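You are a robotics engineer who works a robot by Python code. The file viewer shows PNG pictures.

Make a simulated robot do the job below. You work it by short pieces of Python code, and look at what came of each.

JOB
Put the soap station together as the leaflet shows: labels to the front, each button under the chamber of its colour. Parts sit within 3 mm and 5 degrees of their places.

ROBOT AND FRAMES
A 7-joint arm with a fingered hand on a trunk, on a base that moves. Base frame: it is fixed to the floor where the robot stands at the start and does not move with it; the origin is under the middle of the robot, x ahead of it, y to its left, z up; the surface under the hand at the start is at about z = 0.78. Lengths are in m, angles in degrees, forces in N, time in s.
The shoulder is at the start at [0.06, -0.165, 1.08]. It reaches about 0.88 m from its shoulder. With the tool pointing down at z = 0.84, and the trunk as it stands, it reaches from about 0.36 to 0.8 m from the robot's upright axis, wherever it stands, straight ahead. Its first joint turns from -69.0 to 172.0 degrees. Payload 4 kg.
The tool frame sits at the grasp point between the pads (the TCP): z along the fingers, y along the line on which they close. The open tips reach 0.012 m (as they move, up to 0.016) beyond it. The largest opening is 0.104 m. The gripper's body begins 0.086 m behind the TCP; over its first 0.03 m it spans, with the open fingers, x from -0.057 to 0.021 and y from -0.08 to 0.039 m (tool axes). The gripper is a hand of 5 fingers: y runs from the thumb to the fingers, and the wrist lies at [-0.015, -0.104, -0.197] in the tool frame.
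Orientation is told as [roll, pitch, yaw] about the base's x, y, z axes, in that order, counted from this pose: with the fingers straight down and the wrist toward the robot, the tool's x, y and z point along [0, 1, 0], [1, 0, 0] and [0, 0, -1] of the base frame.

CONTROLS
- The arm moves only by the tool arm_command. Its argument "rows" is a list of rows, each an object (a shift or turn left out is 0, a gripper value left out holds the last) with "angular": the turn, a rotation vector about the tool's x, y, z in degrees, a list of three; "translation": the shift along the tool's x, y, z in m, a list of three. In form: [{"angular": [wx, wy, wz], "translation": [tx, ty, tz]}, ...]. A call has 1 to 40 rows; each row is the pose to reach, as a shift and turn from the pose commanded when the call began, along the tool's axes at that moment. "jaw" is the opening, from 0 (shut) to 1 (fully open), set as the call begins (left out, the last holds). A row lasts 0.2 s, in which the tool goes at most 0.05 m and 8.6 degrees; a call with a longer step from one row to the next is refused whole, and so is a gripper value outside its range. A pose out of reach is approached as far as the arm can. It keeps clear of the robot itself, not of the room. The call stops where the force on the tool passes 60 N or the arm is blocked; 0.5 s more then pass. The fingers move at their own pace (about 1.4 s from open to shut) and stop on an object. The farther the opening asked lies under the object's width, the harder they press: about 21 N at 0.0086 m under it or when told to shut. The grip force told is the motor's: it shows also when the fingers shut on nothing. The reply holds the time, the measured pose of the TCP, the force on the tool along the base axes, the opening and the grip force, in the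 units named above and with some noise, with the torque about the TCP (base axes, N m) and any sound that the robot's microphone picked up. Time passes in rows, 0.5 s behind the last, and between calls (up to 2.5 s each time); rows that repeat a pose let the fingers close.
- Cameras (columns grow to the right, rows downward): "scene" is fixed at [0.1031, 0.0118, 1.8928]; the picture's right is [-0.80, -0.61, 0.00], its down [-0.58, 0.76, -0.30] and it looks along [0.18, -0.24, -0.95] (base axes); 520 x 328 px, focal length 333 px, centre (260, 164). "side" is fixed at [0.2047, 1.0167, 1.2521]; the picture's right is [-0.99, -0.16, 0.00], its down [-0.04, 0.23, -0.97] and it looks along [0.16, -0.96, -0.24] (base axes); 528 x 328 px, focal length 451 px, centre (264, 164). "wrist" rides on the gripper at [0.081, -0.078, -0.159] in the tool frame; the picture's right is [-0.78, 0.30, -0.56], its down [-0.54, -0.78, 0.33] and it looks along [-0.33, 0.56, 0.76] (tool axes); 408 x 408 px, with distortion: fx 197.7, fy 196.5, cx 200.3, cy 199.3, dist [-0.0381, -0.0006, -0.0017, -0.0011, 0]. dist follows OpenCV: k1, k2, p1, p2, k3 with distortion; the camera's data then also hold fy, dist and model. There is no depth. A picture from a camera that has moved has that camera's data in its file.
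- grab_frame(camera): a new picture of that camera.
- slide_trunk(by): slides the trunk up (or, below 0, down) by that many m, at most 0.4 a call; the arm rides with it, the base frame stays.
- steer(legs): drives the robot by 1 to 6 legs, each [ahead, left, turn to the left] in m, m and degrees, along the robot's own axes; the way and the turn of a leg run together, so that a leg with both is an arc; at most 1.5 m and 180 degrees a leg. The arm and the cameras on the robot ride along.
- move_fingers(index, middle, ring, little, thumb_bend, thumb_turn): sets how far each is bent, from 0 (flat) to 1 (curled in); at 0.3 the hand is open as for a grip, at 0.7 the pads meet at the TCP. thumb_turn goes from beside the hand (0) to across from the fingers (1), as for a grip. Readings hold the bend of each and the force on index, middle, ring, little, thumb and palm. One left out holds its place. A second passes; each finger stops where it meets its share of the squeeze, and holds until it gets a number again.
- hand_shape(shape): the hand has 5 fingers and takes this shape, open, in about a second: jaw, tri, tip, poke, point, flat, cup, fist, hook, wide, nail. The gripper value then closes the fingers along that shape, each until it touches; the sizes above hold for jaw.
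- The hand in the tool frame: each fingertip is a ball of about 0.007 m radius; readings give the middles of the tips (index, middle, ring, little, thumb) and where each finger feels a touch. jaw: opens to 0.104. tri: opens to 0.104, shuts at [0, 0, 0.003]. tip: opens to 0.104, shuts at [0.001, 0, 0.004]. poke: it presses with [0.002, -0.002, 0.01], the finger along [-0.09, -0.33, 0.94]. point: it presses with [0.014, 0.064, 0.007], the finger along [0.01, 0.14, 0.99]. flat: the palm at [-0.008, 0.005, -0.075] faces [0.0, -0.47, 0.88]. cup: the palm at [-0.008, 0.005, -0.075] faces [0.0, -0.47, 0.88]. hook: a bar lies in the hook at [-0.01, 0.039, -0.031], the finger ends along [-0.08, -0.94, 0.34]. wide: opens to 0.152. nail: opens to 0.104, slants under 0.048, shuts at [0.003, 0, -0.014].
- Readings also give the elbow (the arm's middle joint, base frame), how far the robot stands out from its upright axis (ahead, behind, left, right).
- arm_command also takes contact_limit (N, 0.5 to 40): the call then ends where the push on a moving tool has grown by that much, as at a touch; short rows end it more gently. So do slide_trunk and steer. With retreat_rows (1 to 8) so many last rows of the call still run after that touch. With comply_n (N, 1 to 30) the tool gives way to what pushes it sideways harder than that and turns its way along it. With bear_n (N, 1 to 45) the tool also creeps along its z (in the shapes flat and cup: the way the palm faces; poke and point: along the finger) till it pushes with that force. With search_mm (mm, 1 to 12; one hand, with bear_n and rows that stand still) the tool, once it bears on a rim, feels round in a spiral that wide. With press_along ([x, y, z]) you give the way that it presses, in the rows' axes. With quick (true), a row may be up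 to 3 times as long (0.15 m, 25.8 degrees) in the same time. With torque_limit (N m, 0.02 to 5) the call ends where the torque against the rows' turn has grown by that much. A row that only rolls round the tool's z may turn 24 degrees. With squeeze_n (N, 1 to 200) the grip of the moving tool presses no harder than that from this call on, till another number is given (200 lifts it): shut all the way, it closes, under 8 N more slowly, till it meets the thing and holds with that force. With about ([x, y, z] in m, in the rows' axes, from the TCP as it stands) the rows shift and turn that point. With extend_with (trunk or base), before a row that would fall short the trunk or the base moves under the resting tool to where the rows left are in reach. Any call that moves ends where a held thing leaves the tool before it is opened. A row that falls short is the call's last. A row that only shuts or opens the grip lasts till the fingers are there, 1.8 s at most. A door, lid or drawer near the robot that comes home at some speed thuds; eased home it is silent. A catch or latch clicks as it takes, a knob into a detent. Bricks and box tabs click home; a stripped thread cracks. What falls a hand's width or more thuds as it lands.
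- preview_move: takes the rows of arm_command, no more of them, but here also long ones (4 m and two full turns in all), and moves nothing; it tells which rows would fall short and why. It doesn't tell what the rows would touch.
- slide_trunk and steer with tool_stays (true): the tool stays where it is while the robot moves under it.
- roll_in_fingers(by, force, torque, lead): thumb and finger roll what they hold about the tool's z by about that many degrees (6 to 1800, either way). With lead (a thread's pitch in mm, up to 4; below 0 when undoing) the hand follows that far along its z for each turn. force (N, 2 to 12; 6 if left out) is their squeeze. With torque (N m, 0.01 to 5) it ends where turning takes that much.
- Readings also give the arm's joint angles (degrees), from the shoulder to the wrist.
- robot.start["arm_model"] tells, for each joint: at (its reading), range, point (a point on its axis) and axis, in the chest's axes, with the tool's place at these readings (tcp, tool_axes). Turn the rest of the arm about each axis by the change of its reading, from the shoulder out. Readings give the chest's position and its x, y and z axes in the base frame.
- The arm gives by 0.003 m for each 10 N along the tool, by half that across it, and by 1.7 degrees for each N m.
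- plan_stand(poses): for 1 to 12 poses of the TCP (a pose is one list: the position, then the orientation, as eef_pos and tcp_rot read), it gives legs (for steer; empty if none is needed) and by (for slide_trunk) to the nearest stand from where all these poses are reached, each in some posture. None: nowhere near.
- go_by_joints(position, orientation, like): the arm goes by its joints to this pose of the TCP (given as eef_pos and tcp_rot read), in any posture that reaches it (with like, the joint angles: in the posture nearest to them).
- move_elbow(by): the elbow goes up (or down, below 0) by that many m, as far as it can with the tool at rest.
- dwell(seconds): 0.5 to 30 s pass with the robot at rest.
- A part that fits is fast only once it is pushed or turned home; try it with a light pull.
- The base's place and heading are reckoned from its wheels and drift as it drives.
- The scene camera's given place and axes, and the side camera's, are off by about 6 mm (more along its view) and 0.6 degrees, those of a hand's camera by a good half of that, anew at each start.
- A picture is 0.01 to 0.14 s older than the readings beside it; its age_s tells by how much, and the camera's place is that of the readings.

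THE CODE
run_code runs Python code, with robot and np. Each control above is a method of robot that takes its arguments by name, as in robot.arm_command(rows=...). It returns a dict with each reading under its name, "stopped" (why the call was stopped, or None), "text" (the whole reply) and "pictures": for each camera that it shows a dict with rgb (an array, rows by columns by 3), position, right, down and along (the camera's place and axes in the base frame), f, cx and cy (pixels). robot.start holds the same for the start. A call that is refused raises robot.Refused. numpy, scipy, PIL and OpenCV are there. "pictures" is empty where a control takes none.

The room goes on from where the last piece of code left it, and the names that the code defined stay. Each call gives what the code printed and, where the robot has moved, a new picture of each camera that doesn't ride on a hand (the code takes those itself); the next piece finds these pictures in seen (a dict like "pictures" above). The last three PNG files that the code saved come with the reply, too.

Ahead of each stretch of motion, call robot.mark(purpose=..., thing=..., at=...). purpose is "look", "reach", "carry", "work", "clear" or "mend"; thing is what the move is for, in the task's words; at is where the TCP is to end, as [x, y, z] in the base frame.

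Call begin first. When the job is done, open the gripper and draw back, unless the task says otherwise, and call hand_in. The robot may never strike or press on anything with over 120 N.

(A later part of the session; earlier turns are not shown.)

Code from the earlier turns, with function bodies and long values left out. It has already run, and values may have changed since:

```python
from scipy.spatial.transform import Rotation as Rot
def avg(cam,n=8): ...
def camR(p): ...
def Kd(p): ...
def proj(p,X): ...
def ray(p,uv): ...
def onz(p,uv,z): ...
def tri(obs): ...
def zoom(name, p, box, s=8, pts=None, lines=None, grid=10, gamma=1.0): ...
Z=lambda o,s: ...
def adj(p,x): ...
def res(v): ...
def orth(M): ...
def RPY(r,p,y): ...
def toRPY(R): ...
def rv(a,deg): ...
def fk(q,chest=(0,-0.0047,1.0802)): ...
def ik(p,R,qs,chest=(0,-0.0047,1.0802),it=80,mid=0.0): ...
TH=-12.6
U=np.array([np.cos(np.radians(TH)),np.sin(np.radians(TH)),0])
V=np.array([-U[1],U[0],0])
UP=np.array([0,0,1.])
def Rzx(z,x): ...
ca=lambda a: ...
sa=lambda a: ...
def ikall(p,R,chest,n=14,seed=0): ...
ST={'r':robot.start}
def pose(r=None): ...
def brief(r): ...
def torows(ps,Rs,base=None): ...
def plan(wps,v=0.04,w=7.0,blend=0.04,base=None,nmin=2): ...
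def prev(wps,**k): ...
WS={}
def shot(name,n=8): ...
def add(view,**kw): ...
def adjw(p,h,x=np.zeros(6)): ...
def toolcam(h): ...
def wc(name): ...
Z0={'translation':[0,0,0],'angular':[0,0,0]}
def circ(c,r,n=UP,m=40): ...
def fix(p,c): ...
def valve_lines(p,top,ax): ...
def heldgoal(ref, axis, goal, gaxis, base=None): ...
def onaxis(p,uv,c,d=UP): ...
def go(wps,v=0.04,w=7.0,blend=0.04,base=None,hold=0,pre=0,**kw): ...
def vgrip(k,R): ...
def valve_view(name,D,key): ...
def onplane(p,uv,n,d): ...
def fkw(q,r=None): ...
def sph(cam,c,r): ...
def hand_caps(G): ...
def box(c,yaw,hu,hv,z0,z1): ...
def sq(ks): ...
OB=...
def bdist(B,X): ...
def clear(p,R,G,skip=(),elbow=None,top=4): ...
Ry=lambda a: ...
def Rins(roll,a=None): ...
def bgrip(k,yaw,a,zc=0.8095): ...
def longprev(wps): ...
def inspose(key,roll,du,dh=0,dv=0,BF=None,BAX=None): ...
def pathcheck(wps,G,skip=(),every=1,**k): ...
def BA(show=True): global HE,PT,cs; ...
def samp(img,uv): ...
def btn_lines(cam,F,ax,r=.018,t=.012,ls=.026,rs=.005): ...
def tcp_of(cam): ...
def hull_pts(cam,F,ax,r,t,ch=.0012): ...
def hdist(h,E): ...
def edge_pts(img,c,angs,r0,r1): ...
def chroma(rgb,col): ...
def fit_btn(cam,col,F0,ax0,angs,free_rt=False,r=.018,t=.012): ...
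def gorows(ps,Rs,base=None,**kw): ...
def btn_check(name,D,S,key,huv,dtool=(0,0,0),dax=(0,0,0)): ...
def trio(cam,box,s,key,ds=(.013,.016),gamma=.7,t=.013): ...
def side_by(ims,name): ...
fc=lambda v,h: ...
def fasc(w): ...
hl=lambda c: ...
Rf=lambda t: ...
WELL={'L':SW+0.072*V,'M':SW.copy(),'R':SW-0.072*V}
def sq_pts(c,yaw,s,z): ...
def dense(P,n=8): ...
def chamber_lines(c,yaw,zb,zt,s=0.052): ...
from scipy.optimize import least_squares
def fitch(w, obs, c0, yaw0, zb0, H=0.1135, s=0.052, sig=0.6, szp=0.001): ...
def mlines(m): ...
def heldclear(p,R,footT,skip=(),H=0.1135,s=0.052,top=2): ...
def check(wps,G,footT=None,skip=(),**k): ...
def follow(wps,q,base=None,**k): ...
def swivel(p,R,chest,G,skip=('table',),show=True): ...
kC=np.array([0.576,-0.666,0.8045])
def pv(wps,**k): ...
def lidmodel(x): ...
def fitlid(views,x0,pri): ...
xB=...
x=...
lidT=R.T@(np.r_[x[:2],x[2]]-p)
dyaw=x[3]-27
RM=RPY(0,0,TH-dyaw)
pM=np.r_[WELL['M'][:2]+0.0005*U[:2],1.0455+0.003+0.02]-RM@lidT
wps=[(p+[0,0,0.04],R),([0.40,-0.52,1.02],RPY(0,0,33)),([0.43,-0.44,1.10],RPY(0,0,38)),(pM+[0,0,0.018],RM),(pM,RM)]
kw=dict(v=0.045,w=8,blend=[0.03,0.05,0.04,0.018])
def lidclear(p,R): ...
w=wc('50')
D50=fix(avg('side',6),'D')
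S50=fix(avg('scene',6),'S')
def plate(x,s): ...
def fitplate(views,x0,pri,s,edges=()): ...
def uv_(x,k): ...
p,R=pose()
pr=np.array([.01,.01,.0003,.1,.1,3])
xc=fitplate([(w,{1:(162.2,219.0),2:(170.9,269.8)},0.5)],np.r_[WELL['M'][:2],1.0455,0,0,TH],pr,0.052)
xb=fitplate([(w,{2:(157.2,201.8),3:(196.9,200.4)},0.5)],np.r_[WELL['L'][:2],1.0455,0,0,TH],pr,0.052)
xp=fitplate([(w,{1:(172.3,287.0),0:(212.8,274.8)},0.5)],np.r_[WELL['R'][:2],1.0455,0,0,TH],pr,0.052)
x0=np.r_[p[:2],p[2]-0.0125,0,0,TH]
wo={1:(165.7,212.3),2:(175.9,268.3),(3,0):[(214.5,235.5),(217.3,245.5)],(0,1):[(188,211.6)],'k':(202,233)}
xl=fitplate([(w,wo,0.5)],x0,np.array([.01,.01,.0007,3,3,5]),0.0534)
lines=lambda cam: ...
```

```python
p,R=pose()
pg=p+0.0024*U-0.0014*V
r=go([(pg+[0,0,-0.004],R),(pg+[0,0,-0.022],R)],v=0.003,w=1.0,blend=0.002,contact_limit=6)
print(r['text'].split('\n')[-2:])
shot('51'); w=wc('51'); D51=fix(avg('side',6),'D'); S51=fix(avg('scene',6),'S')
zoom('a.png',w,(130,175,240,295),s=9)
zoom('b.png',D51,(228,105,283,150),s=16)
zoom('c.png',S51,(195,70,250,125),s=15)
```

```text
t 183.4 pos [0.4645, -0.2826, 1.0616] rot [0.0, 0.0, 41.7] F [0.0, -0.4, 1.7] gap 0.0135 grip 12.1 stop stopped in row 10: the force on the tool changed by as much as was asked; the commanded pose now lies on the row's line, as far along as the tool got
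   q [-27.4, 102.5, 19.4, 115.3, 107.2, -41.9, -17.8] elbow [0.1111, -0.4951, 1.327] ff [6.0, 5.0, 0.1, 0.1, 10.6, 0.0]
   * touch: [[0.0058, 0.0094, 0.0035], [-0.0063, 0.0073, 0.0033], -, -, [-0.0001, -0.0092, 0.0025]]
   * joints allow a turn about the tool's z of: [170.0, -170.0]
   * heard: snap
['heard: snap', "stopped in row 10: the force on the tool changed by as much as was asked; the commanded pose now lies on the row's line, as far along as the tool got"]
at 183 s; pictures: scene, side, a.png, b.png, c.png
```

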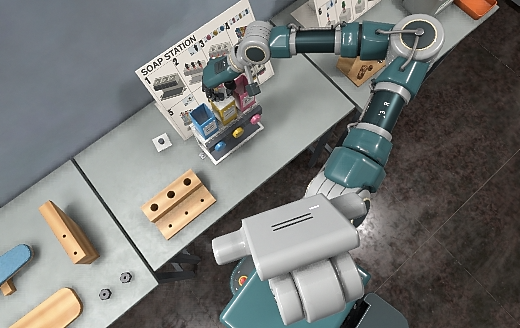

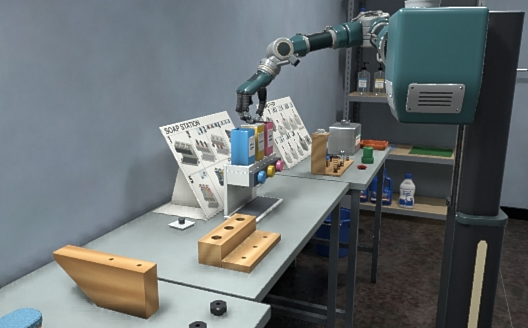

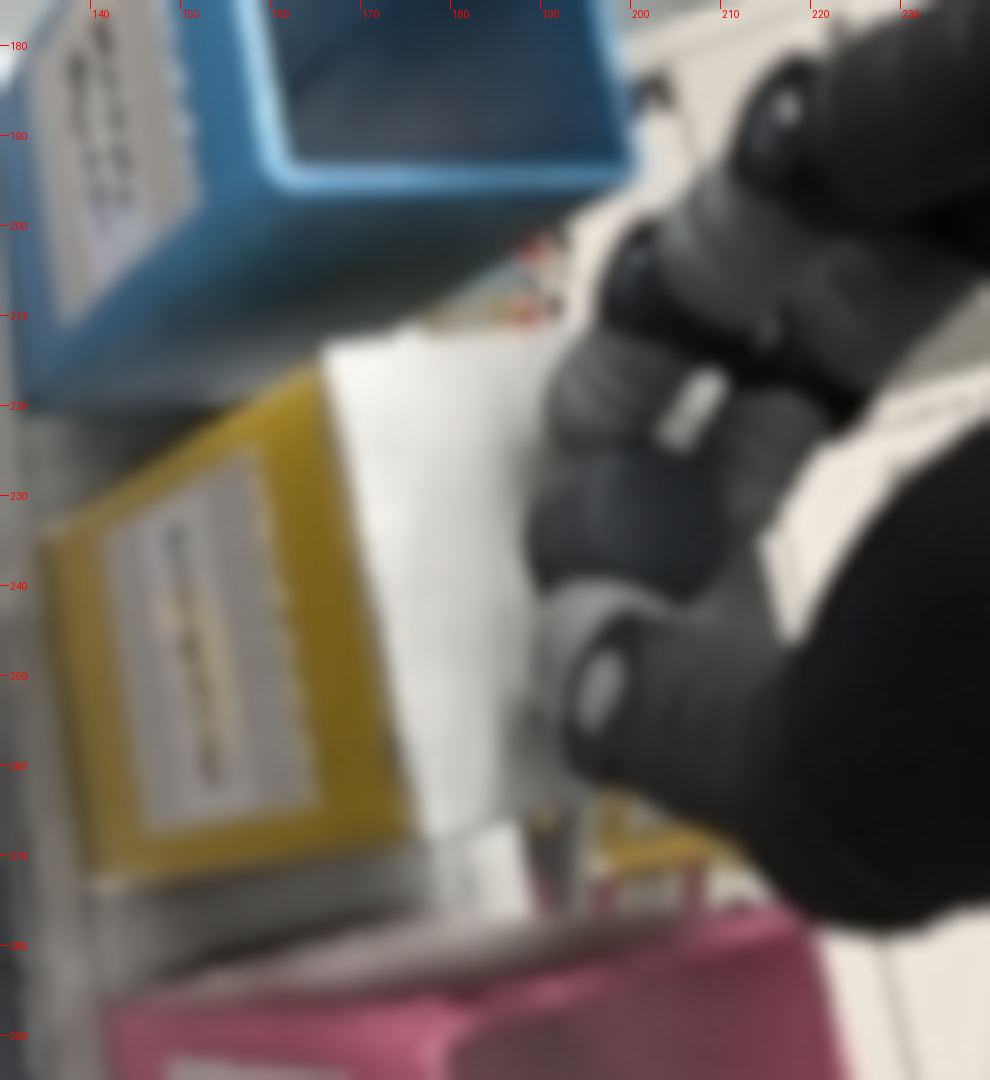

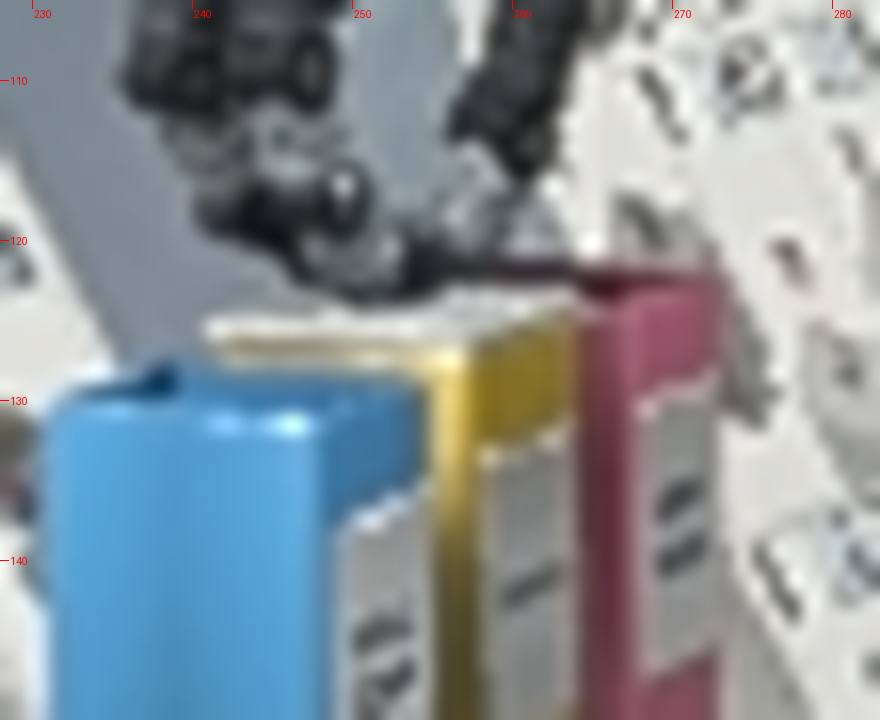

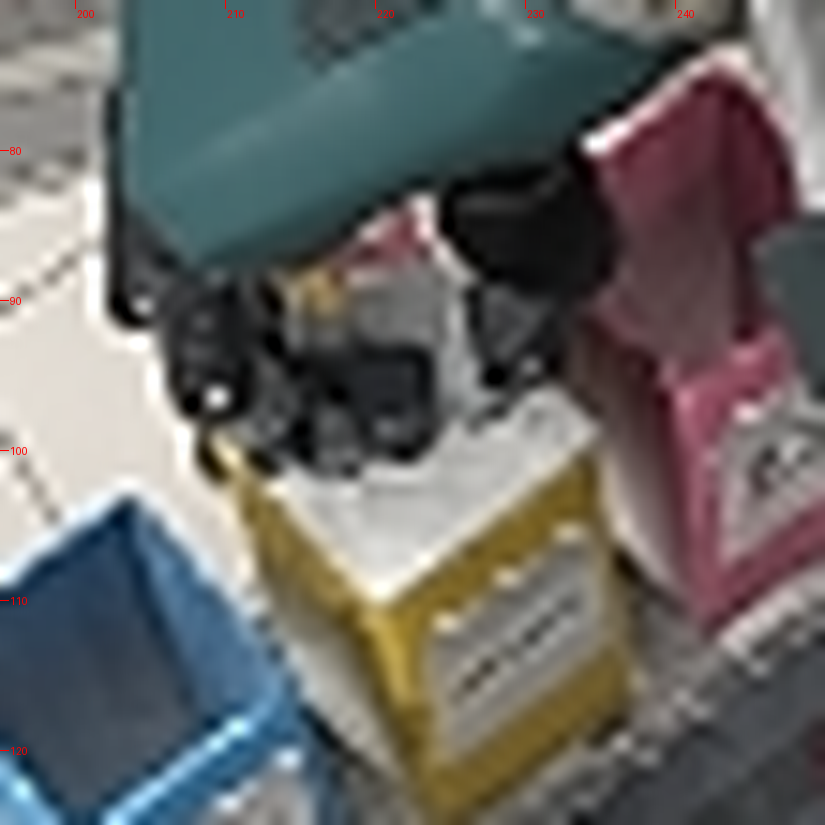

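```python
OB['lidM']=box(WELL['M'],TH,0.027,0.027,1.04,1.049); OB['knobM']=box(WELL['M'],TH,0.01,0.01,1.04,1.063)
p,R=pose()
w43=wc('43'); c=np.ravel(proj(w43,kC)); print(c)
xC=np.array([0.576,-0.666,0.7915,-39,0.0534,0.0133,0.009]); ims=[]
for cam,hw,s_ in ((w43,26,8.6),(S50,14,16)):
    c=np.ravel(proj(cam,np.r_[xC[:2],0.795])); bx=(int(c[0]-hw),int(c[1]-hw),int(c[0]+hw),int(c[1]+hw))
    ims+= [zoom(None,cam,bx,s=s_),zoom(None,cam,bx,s=s_,lines=[proj(cam,l) for l in lidmodel(xC)[2]])]
side_by(ims[:2],'a.png'); side_by(ims[2:],'b.png')
print('other leaflet corner',onz(wc('48'),(260,365),0.782))
for yaw in (-25,-15,-5,5):
    Rk=RPY(0,0,yaw); print(yaw,[clear(kC+[0,0,dz],Rk,0.035,skip=('table','lfoot'),top=1) for dz in (0,0.05,0.1,0.2,0.26)])
    pv([(np.r_[p[:2],1.095],R),([0.50,-0.5,1.10],RPY(0,0,15)),(np.r_[kC[:2],1.08],Rk),(kC+[0,0,0.235],Rk)])
```

```text
[282.7359 326.8114]
other leaflet corner [[ 0.415  -0.8027  0.782 ]]
-25 [[(19.7, 'cam', 'leaf')], [(42.6, 'th3', 'leaf')], [(45.0, 'th3', 'leaf')], [(55.5, 'idx3', 'leaf')], [(59.4, 'idx1', 'leaf')]]
13 every row is in reach
-15 [[(33.4, 'cam', 'leaf')], [(48.9, 'palmI', 'leaf')], [(47.4, 'palmI', 'leaf')], [(48.9, 'idx3', 'leaf')], [(55.1, 'idx1', 'leaf')]]
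12 every row is in reach
-5 [[(45.2, 'cam', 'leaf')], [(48.9, 'palmI', 'leaf')], [(43.7, 'palmI', 'leaf')], [(42.6, 'idx3', 'leaf')], [(51.0, 'idx1', 'leaf')]]
12 would fall short: row 11, 12 (row 11: joint 1, 5 at its end (1 is at the shoulder); short by 0.015 m and 0.0 degrees; another posture of the arm reaches the last pose; with extend_with the robot looks for a place from which the rows are in reach)
5 [[(56.0, 'cam', 'leaf')], [(47.4, 'palmI', 'leaf')], [(38.5, 'palmI', 'leaf')], [(36.9, 'idx3', 'leaf')], [(46.5, 'idx2', 'leaf')]]
12 would fall short: row 10, 11, 12 (row 10: joint 1, 5 at its end (1 is at the shoulder); short by 0.012 m and 1.0 degrees; no clear posture reaches the last pose from here; it does with the base 0.1 m ahead and 0.0 to the left; it does with the tool turned by [-19.0, -23.0, 0.0] degrees about the base axes; with extend_with the robot looks for a place from which the rows are in reach)
at 183 s; pictures: scene, side, a.png, b.png
```

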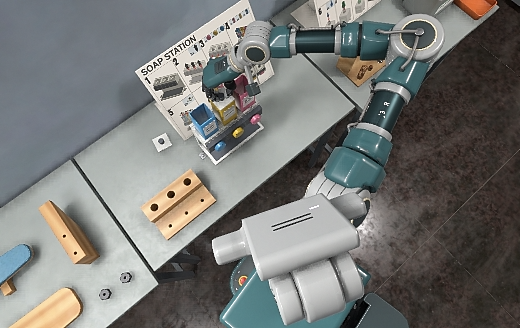

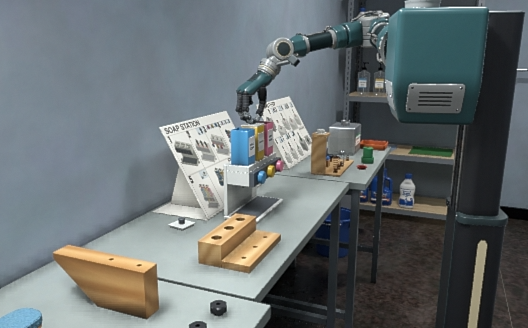

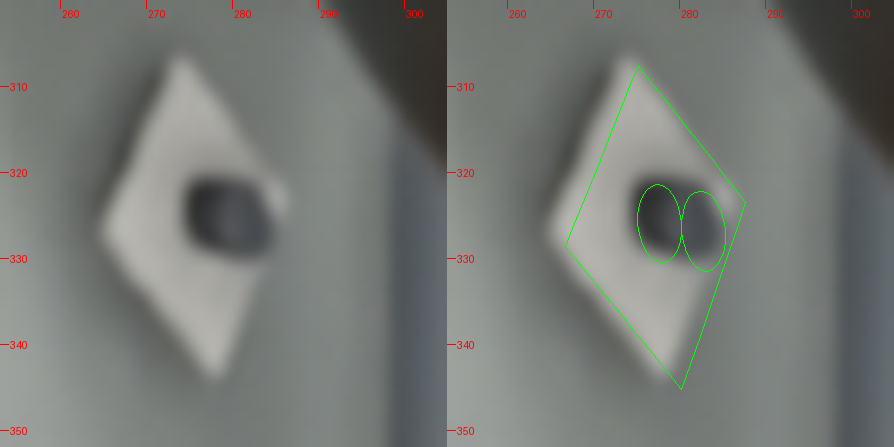

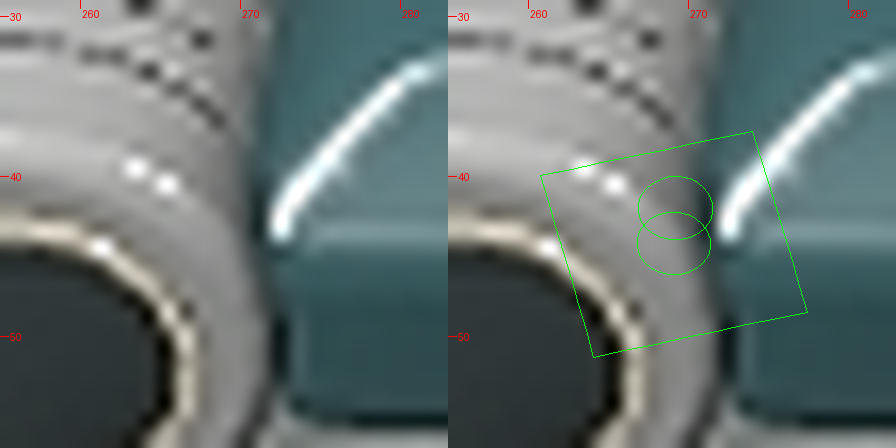

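```python
RC=RPY(0,0,-18); kC=np.array([0.574,-0.664,0.8045])
wps=[(np.r_[p[:2],1.094],R),([0.50,-0.5,1.10],RPY(0,0,12)),(np.r_[kC[:2],1.085],RC)]
kw=dict(v=0.046,w=8,blend=[0.012,0.08])
ps,Rs=pv(wps,**kw)
robot.mark(purpose='clear',thing='lid',at=[float(p[0]),float(p[1]),1.092])
ps=np.vstack([p,ps]); Rs=np.concatenate([[R],Rs]); k=3; print(np.round(ps[:4],3))
r=brief(robot.arm_command(rows=torows(ps[:k],Rs[:k]),jaw=0.34)); ST['cmd']=(ps[k-1],Rs[k-1])
if not r['stopped']:
    robot.mark(purpose='reach',thing='lid',at=[float(v) for v in kC])
    r=go(wps[1:],v=0.046,w=8,blend=0.08,base=ST['cmd'])
    pp,RR_=pose(); print(clear(pp-[0,0,0.238],RR_,0.036,skip=('table','lfoot'),elbow=np.array(r['elbow'])-[0,0,0.238],top=3))
    if not r['stopped'] and np.linalg.norm(pp-ST['cmd'][0])<0.008:
        r=brief(robot.slide_trunk(by=-0.238))
        shot('52'); w=wc('52'); D52=fix(avg('side',6),'D'); S52=fix(avg('scene',6),'S')
        zoom('a.png',w,(120,190,220,290),s=10)
        zoom('b.png',w,(0,0,408,408),s=2.4,grid=50,lines=[proj(w,l) for l in lidmodel(xC)[2]])
        print(proj(w,lidmodel(xC)[0]))
```

```text
12 every row is in reach
[[ 0.464 -0.283  1.062]
 [ 0.464 -0.283  1.079]
 [ 0.468 -0.303  1.095]
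 [ 0.475 -0.346  1.096]]
t 185.7 pos [0.4687, -0.3037, 1.0953] rot [0.0, 0.0, 39.3] F [0.5, 0.1, -0.4] gap 0.0366 grip 0.1 stop None
   q [-20.7, 99.5, 19.8, 113.2, 107.7, -49.6, -17.0] elbow [0.0985, -0.4996, 1.3175] ff [0.0, 0.0, 0.1, 0.1, 0.0, 0.1]
   * joints allow a turn about the tool's z of: [180.0, -170.0]
t 189.0 pos [0.5758, -0.6631, 1.0868] rot [-0.2, -0.1, -17.6] F [-0.5, 0.1, 0.4] gap 0.0366 grip 0.0 stop None
   q [-57.4, 116.2, 28.9, 44.3, 132.7, -43.3, -17.7] elbow [0.2063, -0.4662, 1.3366] ff [0.1, 0.0, 0.1, 0.0, 0.0, 0.0]
   * joints allow a turn about the tool's z of: [70.0, -10.0]
[(44.6, 'th3', 'leaf'), (45.6, 'palmI', 'leaf'), (49.6, 'th2', 'leaf')]
t 192.3 pos [0.577, -0.6639, 0.8501] rot [-0.3, -0.1, -17.6] F [0.2, 1.1, -0.8] gap 0.0366 grip 0.0 stop None
   q [-57.9, 116.5, 28.7, 43.6, 133.9, -43.3, -18.5] elbow [0.2082, -0.4635, 1.0981] ff [0.1, 0.1, 0.0, 0.0, 0.0, 0.0]
[[175.6842 213.7273]
 [145.1246 241.2645]
 [175.6214 276.2214]
 [201.528  244.8955]
 [175.6842 213.7273]]
at 192 s; pictures: scene, side, a.png, b.png
```

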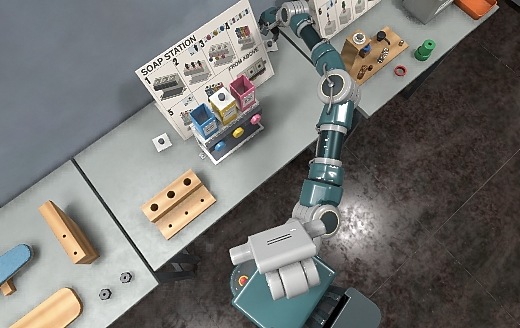

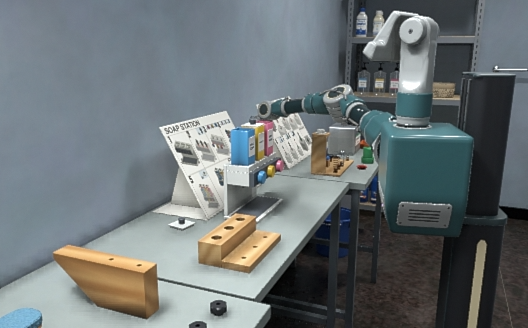

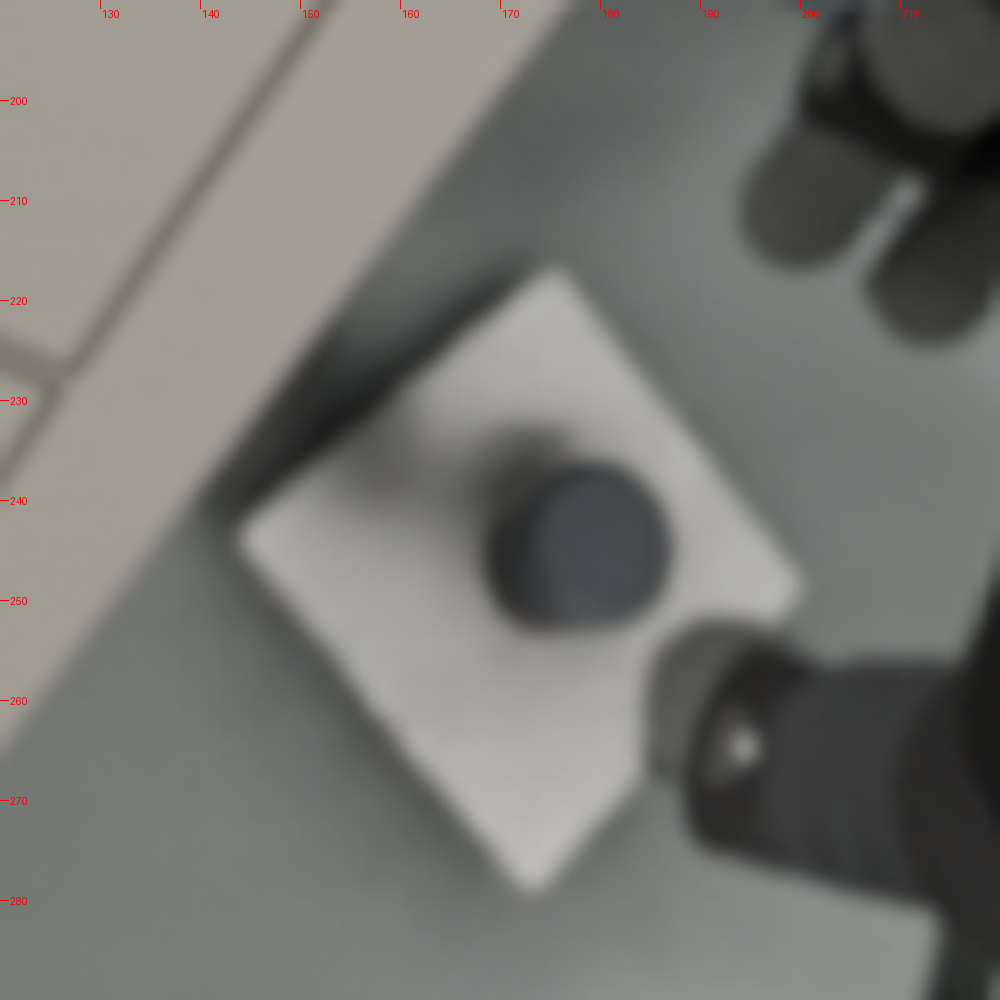

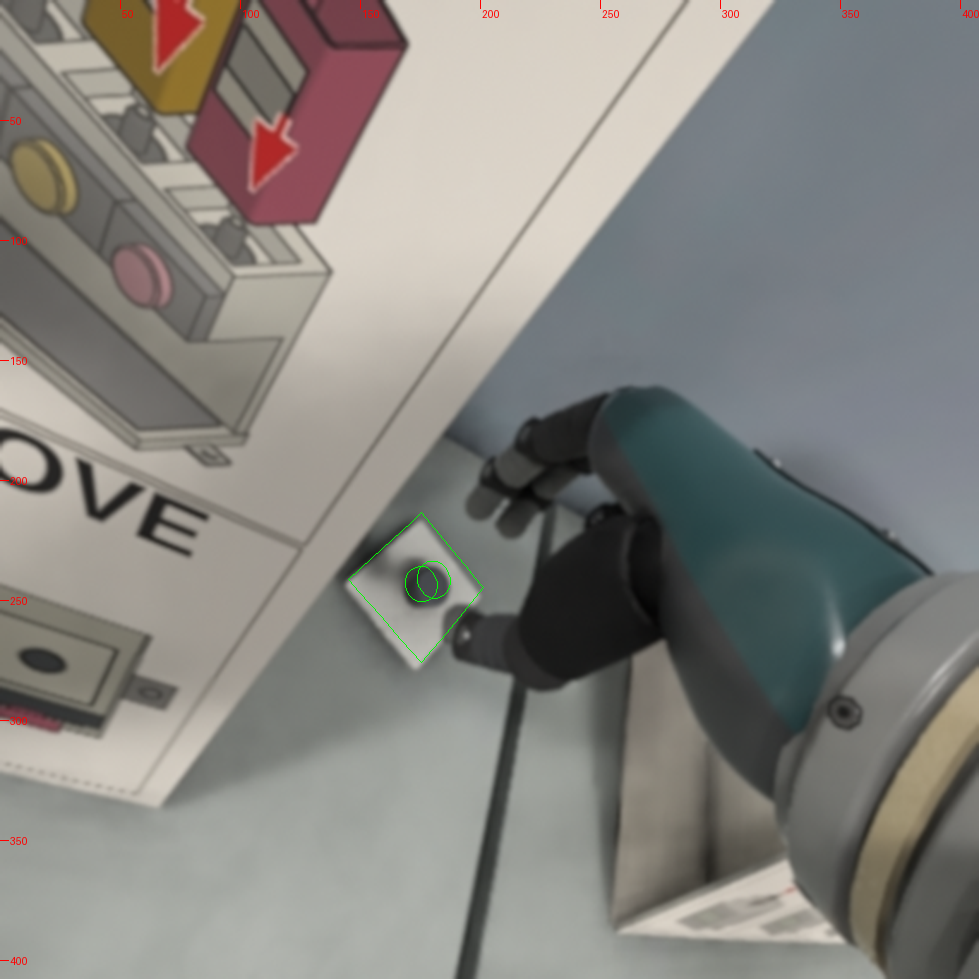

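```python
xC=fitlid([(w,{0:(175.5,216.0),1:(143.2,243.8),2:(173.2,280.0),3:(200.8,248.3),'k':(180.0,244.4)},0.4)],np.array([0.574,-0.666,0.7915,-39,0.0534,0.0133,0.009]),np.array([.01,.01,.001,10,.003,.003,.0001]))
zoom('a.png',w,(135,205,210,290),s=11,lines=[proj(w,l) for l in lidmodel(xC)[2]])
p,R=pose(); print(tcp_of(w)[0],p, tcp_of(wc('48'))[0],WS['48']['tcp'][0])
pg=np.r_[xC[:2],0.8042]
pv([(pg,RC)],v=0.012,w=3); print(clear(pg,RC,0.036,skip=('table','lfoot'),top=3))
```

```text
lid [  0.5722  -0.6647   0.7915 -40.557    0.0539   0.0141   0.009 ] res [-0.7  0.3 -0.  -0.7  0.7  0.1  0.1  0.4 -0.1 -0. ]
[ 0.5759 -0.6649  0.8494] [ 0.577  -0.6639  0.8501] [ 0.4147 -0.604   0.845 ] [ 0.4133 -0.6034  0.8456]
6 every row is in reach
[(32.9, 'cam', 'leaf'), (48.3, 'th3', 'leaf'), (48.6, 'palmI', 'leaf')]
at 192 s; pictures: scene, side, a.png
```

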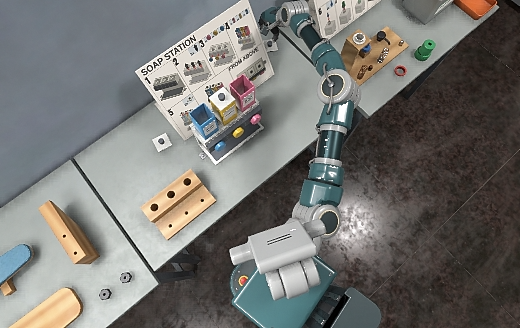

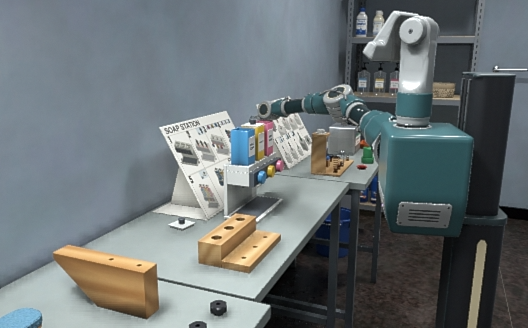

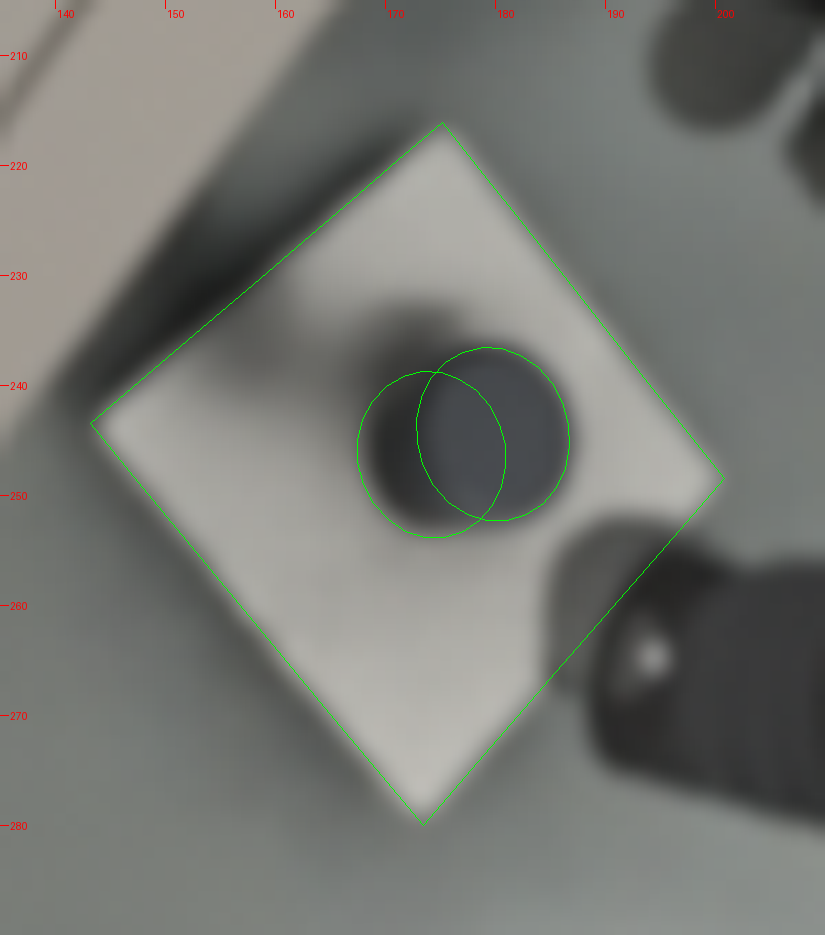

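```python
pg=np.r_[p[:2]+[-0.0040,0.0005],0.8050]
r=go([(pg,RC)],v=0.012,w=3,contact_limit=3)
if not r['stopped']:
    r=brief(robot.arm_command(rows=[Z0],jaw=0.0,squeeze_n=12))
    print(r['fingertips'])
shot('53'); w=wc('53')
zoom('a.png',w,(145,185,245,285),s=10,lines=[proj(w,l) for l in lidmodel(xC)[2]])
```

```text
t 195.2 pos [0.5712, -0.6632, 0.8051] rot [0.2, 0.2, -17.9] F [-0.9, -0.2, 0.0] gap 0.0366 grip 0.1 stop None
   q [-64.0, 115.2, 30.9, 44.5, 136.0, -38.9, -19.8] elbow [0.2057, -0.4696, 1.0794] ff [0.1, 0.1, 0.0, 0.0, 0.0, 0.0]
   * joints allow a turn about the tool's z of: [70.0, 0.0]
t 196.7 pos [0.5713, -0.6632, 0.805] rot [0.2, 0.2, -17.9] F [-0.3, 0.1, 1.0] gap 0.0155 grip 11.9 stop None
   q [-64.1, 115.2, 30.9, 44.5, 136.0, -38.9, -19.8] elbow [0.2057, -0.4696, 1.0794] ff [3.6, 3.4, 0.1, 0.0, 8.1, 0.0]
   * mean force: [0.0, -0.09, 0.01]
   * touch: [[0.0062, 0.0093, 0.0036], [-0.0058, 0.0089, 0.0035], -, -, [0.0005, -0.0078, 0.0016]]
   * joints allow a turn about the tool's z of: [70.0, 0.0]
[[0.009, 0.0131, 0.0036], [-0.0085, 0.0142, 0.0024], [-0.0245, -0.0068, -0.0573], [-0.0373, -0.0082, -0.0648], [0.0, -0.0143, 0.0016]]
at 197 s; pictures: scene, side, a.png
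```

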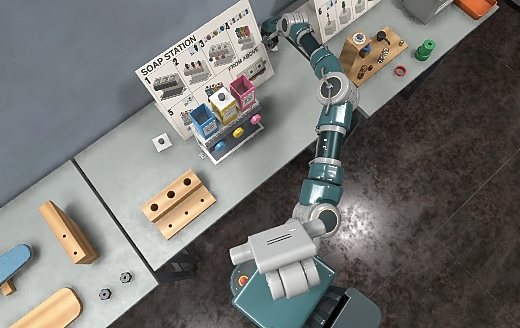

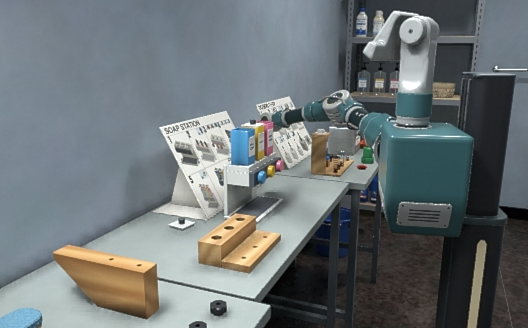

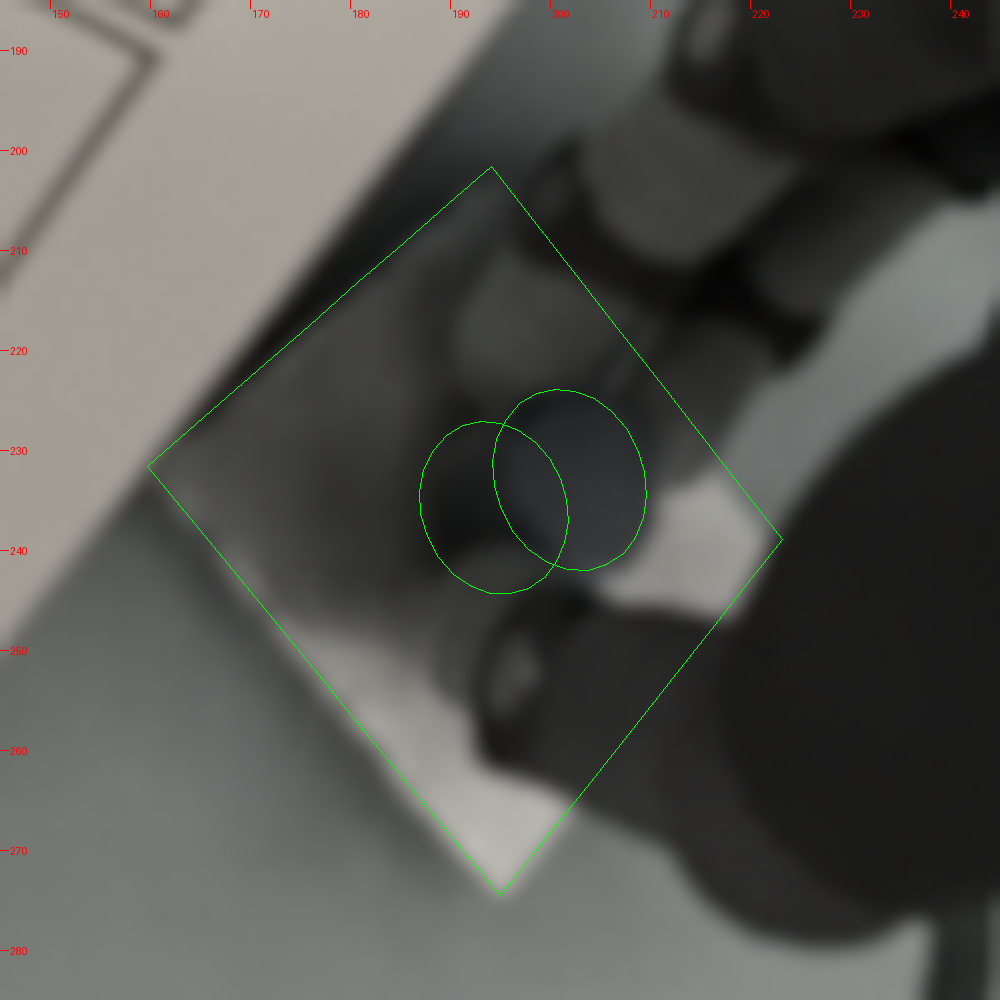

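```python
p,R=pose(); pc,Rc=tcp_of(w)
lidT=Rc.T@(np.r_[xC[:2],0.7920]-pc); print(lidT)
RR=RPY(0,0,-17.9+(TH+40.5)); cR=WELL['R'][:2]+0.0015*U[:2]
pR=np.r_[cR,1.0455+0.003+0.018]-RR@lidT; print(pR)
dz=0.29; sh_=np.array([0,0,dz])
wps=[([0.48,-0.45,1.10],RPY(0,0,4)),(pR+[0,0,0.016],RR),(pR,RR)]
kw=dict(v=0.046,w=8,blend=[0.06,0.016])
pv([(np.array(a)-sh_,b) for a,b in wps],**kw)
ps,Rs=plan(wps,base=(p+sh_,R),**kw)
for a,b in zip(ps,Rs): print(np.round(a,3),clear(a,b,0.016,top=1),lidclear(a,b))
for z in np.arange(0.02,0.3,0.04): print(round(z,2),clear(p+[0,0,z],R,0.016,top=1,skip=('table','lfoot')),lidclear(p+[0,0,z],R))
```

```text
[0.0003 0.0004 0.0125]
[ 0.4476 -0.3518  1.079 ]
10 every row is in reach
[ 0.564 -0.647  1.095] [(62.3, 'idx1', 'leaf')] [(31.0, 'leaf')]
[ 0.551 -0.615  1.096] [(63.9, 'idx1', 'leaf')] [(41.9, 'leaf')]
[ 0.533 -0.574  1.097] [(81.1, 'mid2', 'leaf')] [(64.0, 'leaf')]
[ 0.516 -0.534  1.098] [(102.4, 'mid2', 'leaf')] [(83.7, 'leaf')]
[ 0.499 -0.494  1.099] [(115.5, 'th1', 'pink')] [(81.2, 'pink')]
[ 0.482 -0.453  1.099] [(77.3, 'idx1', 'pink')] [(47.7, 'pink')]
[ 0.467 -0.412  1.098] [(47.5, 'idx1', 'pink')] [(30.0, 'pink')]
[ 0.456 -0.376  1.096] [(39.7, 'th1', 'pink')] [(28.2, 'pink')]
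[ 0.448 -0.353  1.091] [(34.7, 'th1', 'pink')] [(19.7, 'lidM')]
[ 0.448 -0.352  1.079] [(22.5, 'th1', 'pink')] [(7.5, 'lidM')]
0.02 [(44.0, 'cam', 'leaf')] [(19.3, 'table')]
0.06 [(46.4, 'th3', 'leaf')] [(41.5, 'leaf')]
0.1 [(46.7, 'palmI', 'leaf')] [(29.4, 'leaf')]
0.14 [(46.3, 'palmI', 'leaf')] [(26.8, 'leaf')]
0.18 [(48.1, 'idx3', 'leaf')] [(29.1, 'leaf')]
0.22 [(51.3, 'idx3', 'leaf')] [(31.8, 'leaf')]
0.26 [(57.8, 'idx1', 'leaf')] [(34.0, 'leaf')]
at 197 s; pictures: scene, side
```

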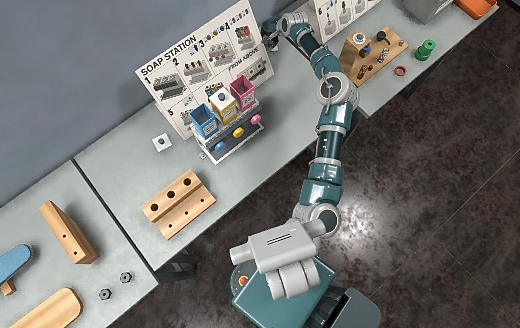

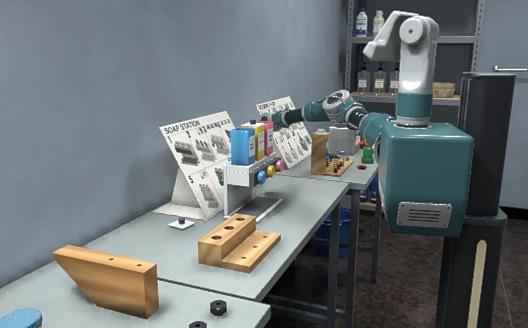

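```python
robot.mark(purpose='carry',thing='lid',at=[float(pR[0]),float(pR[1]),1.0615])
r=brief(robot.slide_trunk(by=dz))
if not r['stopped'] and pose()[0][2]>1.085:
    r=go(wps,**kw)
    shot('54'); w=wc('54'); D54=fix(avg('side',6),'D'); S54=fix(avg('scene',6),'S')
    zoom('a.png',w,(130,175,240,295),s=9)
    zoom('b.png',D54,(232,100,287,145),s=16)
    zoom('c.png',S54,(210,58,265,113),s=15)
```

```text
t 200.9 pos [0.5737, -0.6642, 1.0912] rot [0.2, 0.2, -17.9] F [0.1, -0.2, -0.4] gap 0.0142 grip 12.2 stop None
   q [-63.8, 115.1, 31.1, 44.7, 135.3, -39.0, -19.3] elbow [0.2051, -0.4689, 1.3687] ff [6.0, 5.5, 0.0, 0.0, 9.6, 0.0]
   * touch: [[0.0052, 0.0099, 0.0026], [-0.006, 0.0088, 0.0035], -, -, [-0.001, -0.0085, 0.0019]]
t 204.0 pos [0.4471, -0.35, 1.0795] rot [-0.1, -0.1, 9.9] F [0.8, -0.9, 0.2] gap 0.0141 grip 12.3 stop None
   q [-1.2, 109.3, -19.5, 121.6, 74.5, -28.7, 33.2] elbow [0.0847, -0.4883, 1.425] ff [5.7, 5.6, 0.0, 0.1, 9.4, 0.0]
   * touch: [[0.0049, 0.0089, 0.003], [-0.0063, 0.0106, 0.0036], -, -, [-0.0008, -0.0082, 0.0017]]
   * joints allow a turn about the tool's z of: [160.0, 0.0]
at 204 s; pictures: scene, side, a.png, b.png, c.png
```

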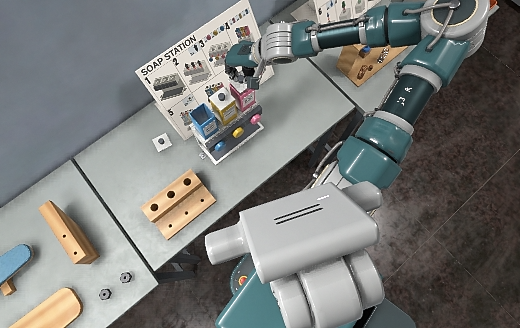

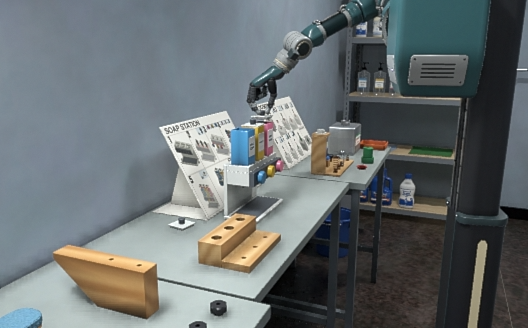

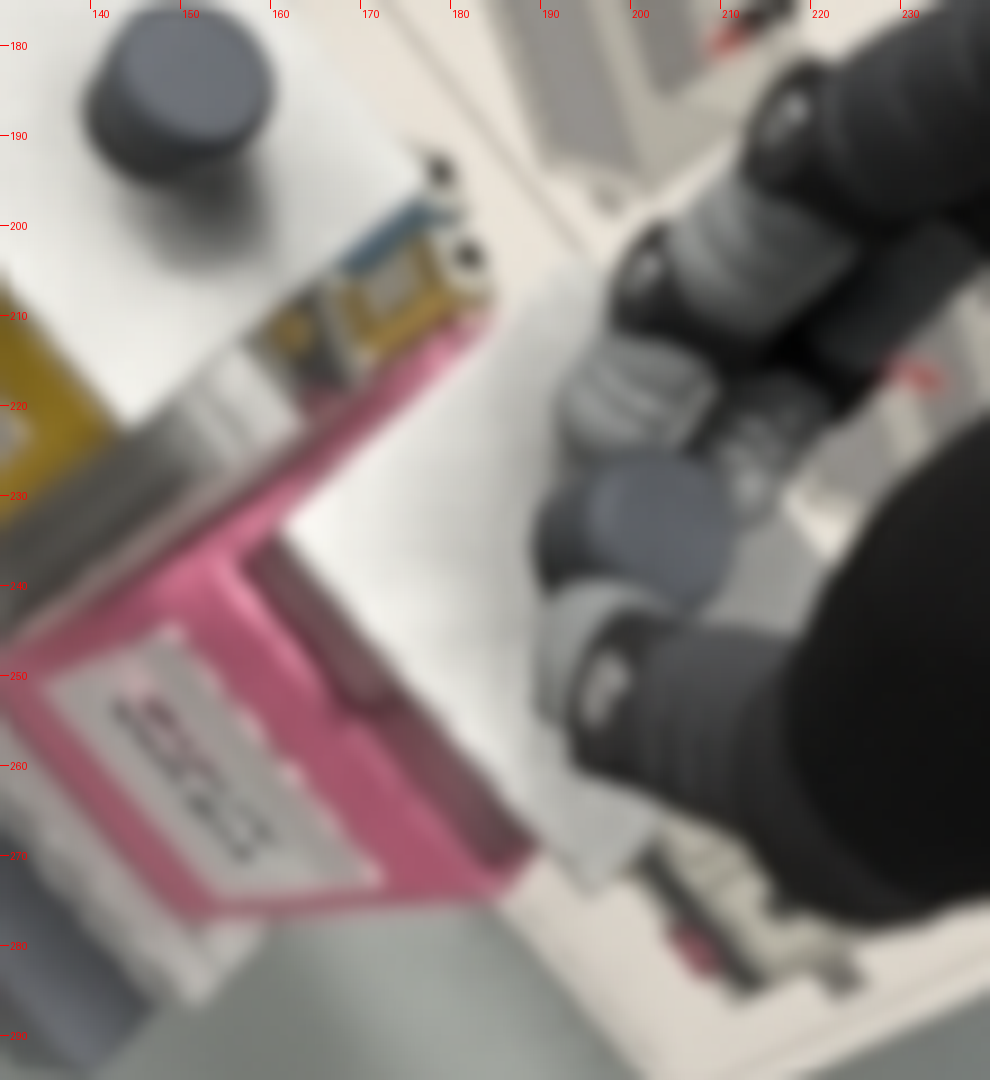

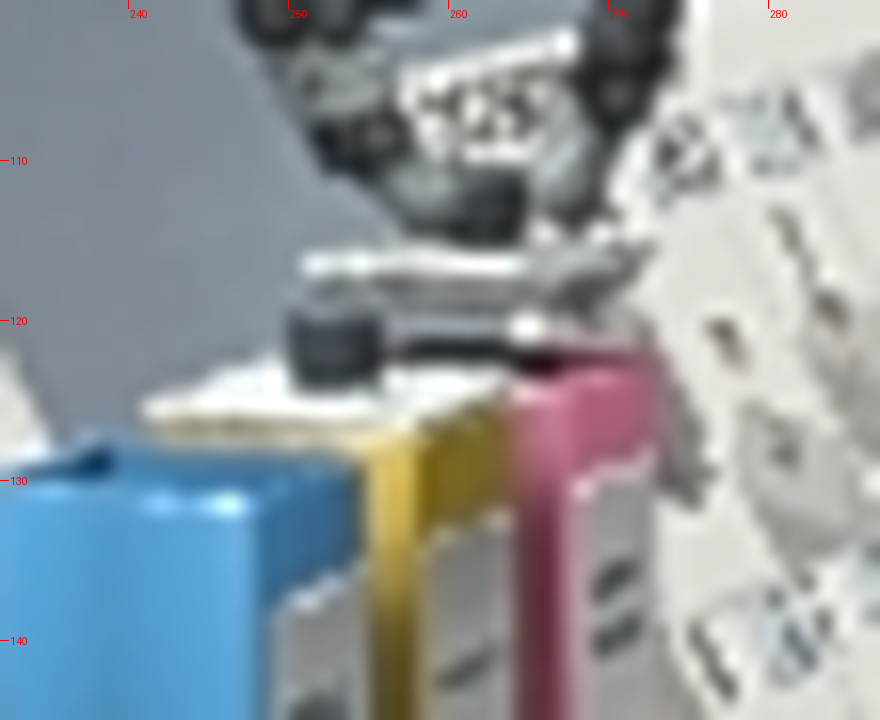

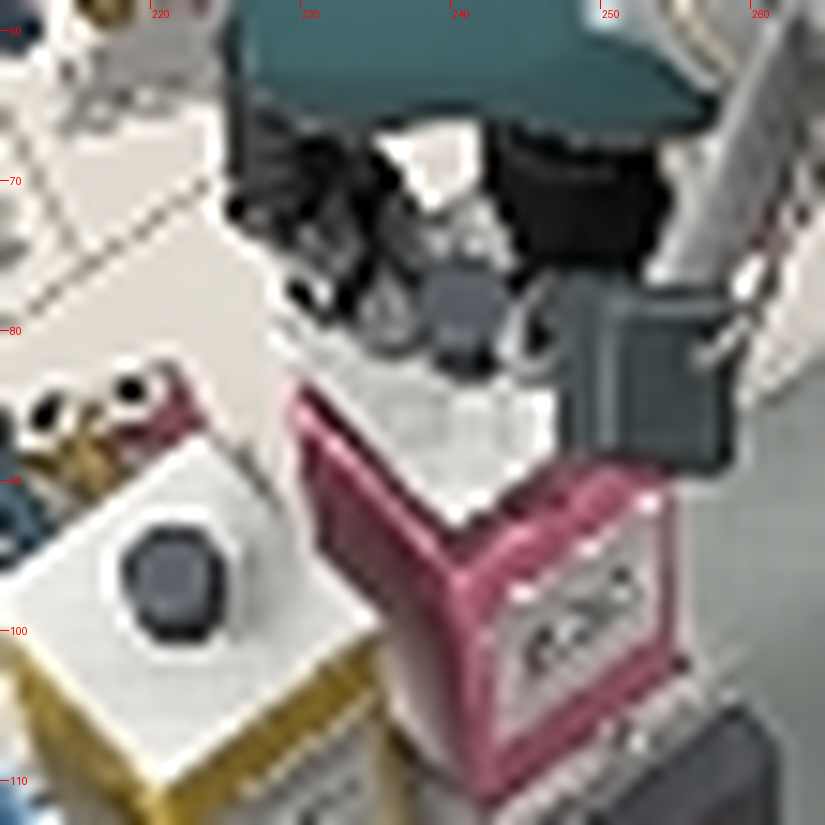

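```python
p,R=pose()
xc=fitplate([(w,{1:(152.6,237.3),2:(185.2,276.0),0:(183.5,208.8)},0.5)],np.r_[WELL['R'][:2],1.0455,0,0,TH],pr,0.053); print('pink',uv_(xc,'R'))
xi=fitplate([(w,{1:(156.4,237.9),2:(185.0,272.5)},0.5)],np.r_[WELL['R'][:2],1.0455,0,0,TH],pr,0.047); print('pink inner',uv_(xi,'R'))
x0=np.r_[p[:2],p[2]-0.0125,0,0,TH]
wo={1:(160.2,233.2),2:(195.3,275.4),0:(194.3,202.8),(3,0):[(217,230),(221.5,236.5)],'k':(203.2,234.0)}
xl=fitplate([(w,wo,0.5)],x0,np.array([.01,.01,.0007,3,3,5]),0.0538); print('lid',uv_(xl,'R'))
lines=lambda cam:[proj(cam,dense(plate(xl,0.0538)[0])),proj(cam,dense(plate(xc,0.053)[0]))]
zoom('a.png',w,(130,175,240,295),s=9,lines=lines(w))
zoom('b.png',D54,(232,100,287,145),s=16,lines=lines(D54))
zoom('c.png',S54,(210,58,265,113),s=15,lines=lines(S54))
```

```text
[  0.447   -0.351    1.0455  -0.       0.0092 -11.4561] res [-0.6  0.9 -0.3 -0.9  1.1 -0.1]
pink [0.5 0.2]
[  0.4465  -0.3518   1.0455  -0.0024   0.0021 -12.8196] res [ 0.5  0.6 -0.6 -0.5]
pink inner [ 0.2 -0.8]
[  0.4472  -0.3514   1.0672  -0.2795  -1.0137 -12.285 ] res [ 0.5 -0.2  1.   0.   0.7 -0.6 -0.9  0.1 -1.7  0.3]
lid [ 0.8 -0.2]
at 204 s; pictures: a.png, b.png, c.png
```

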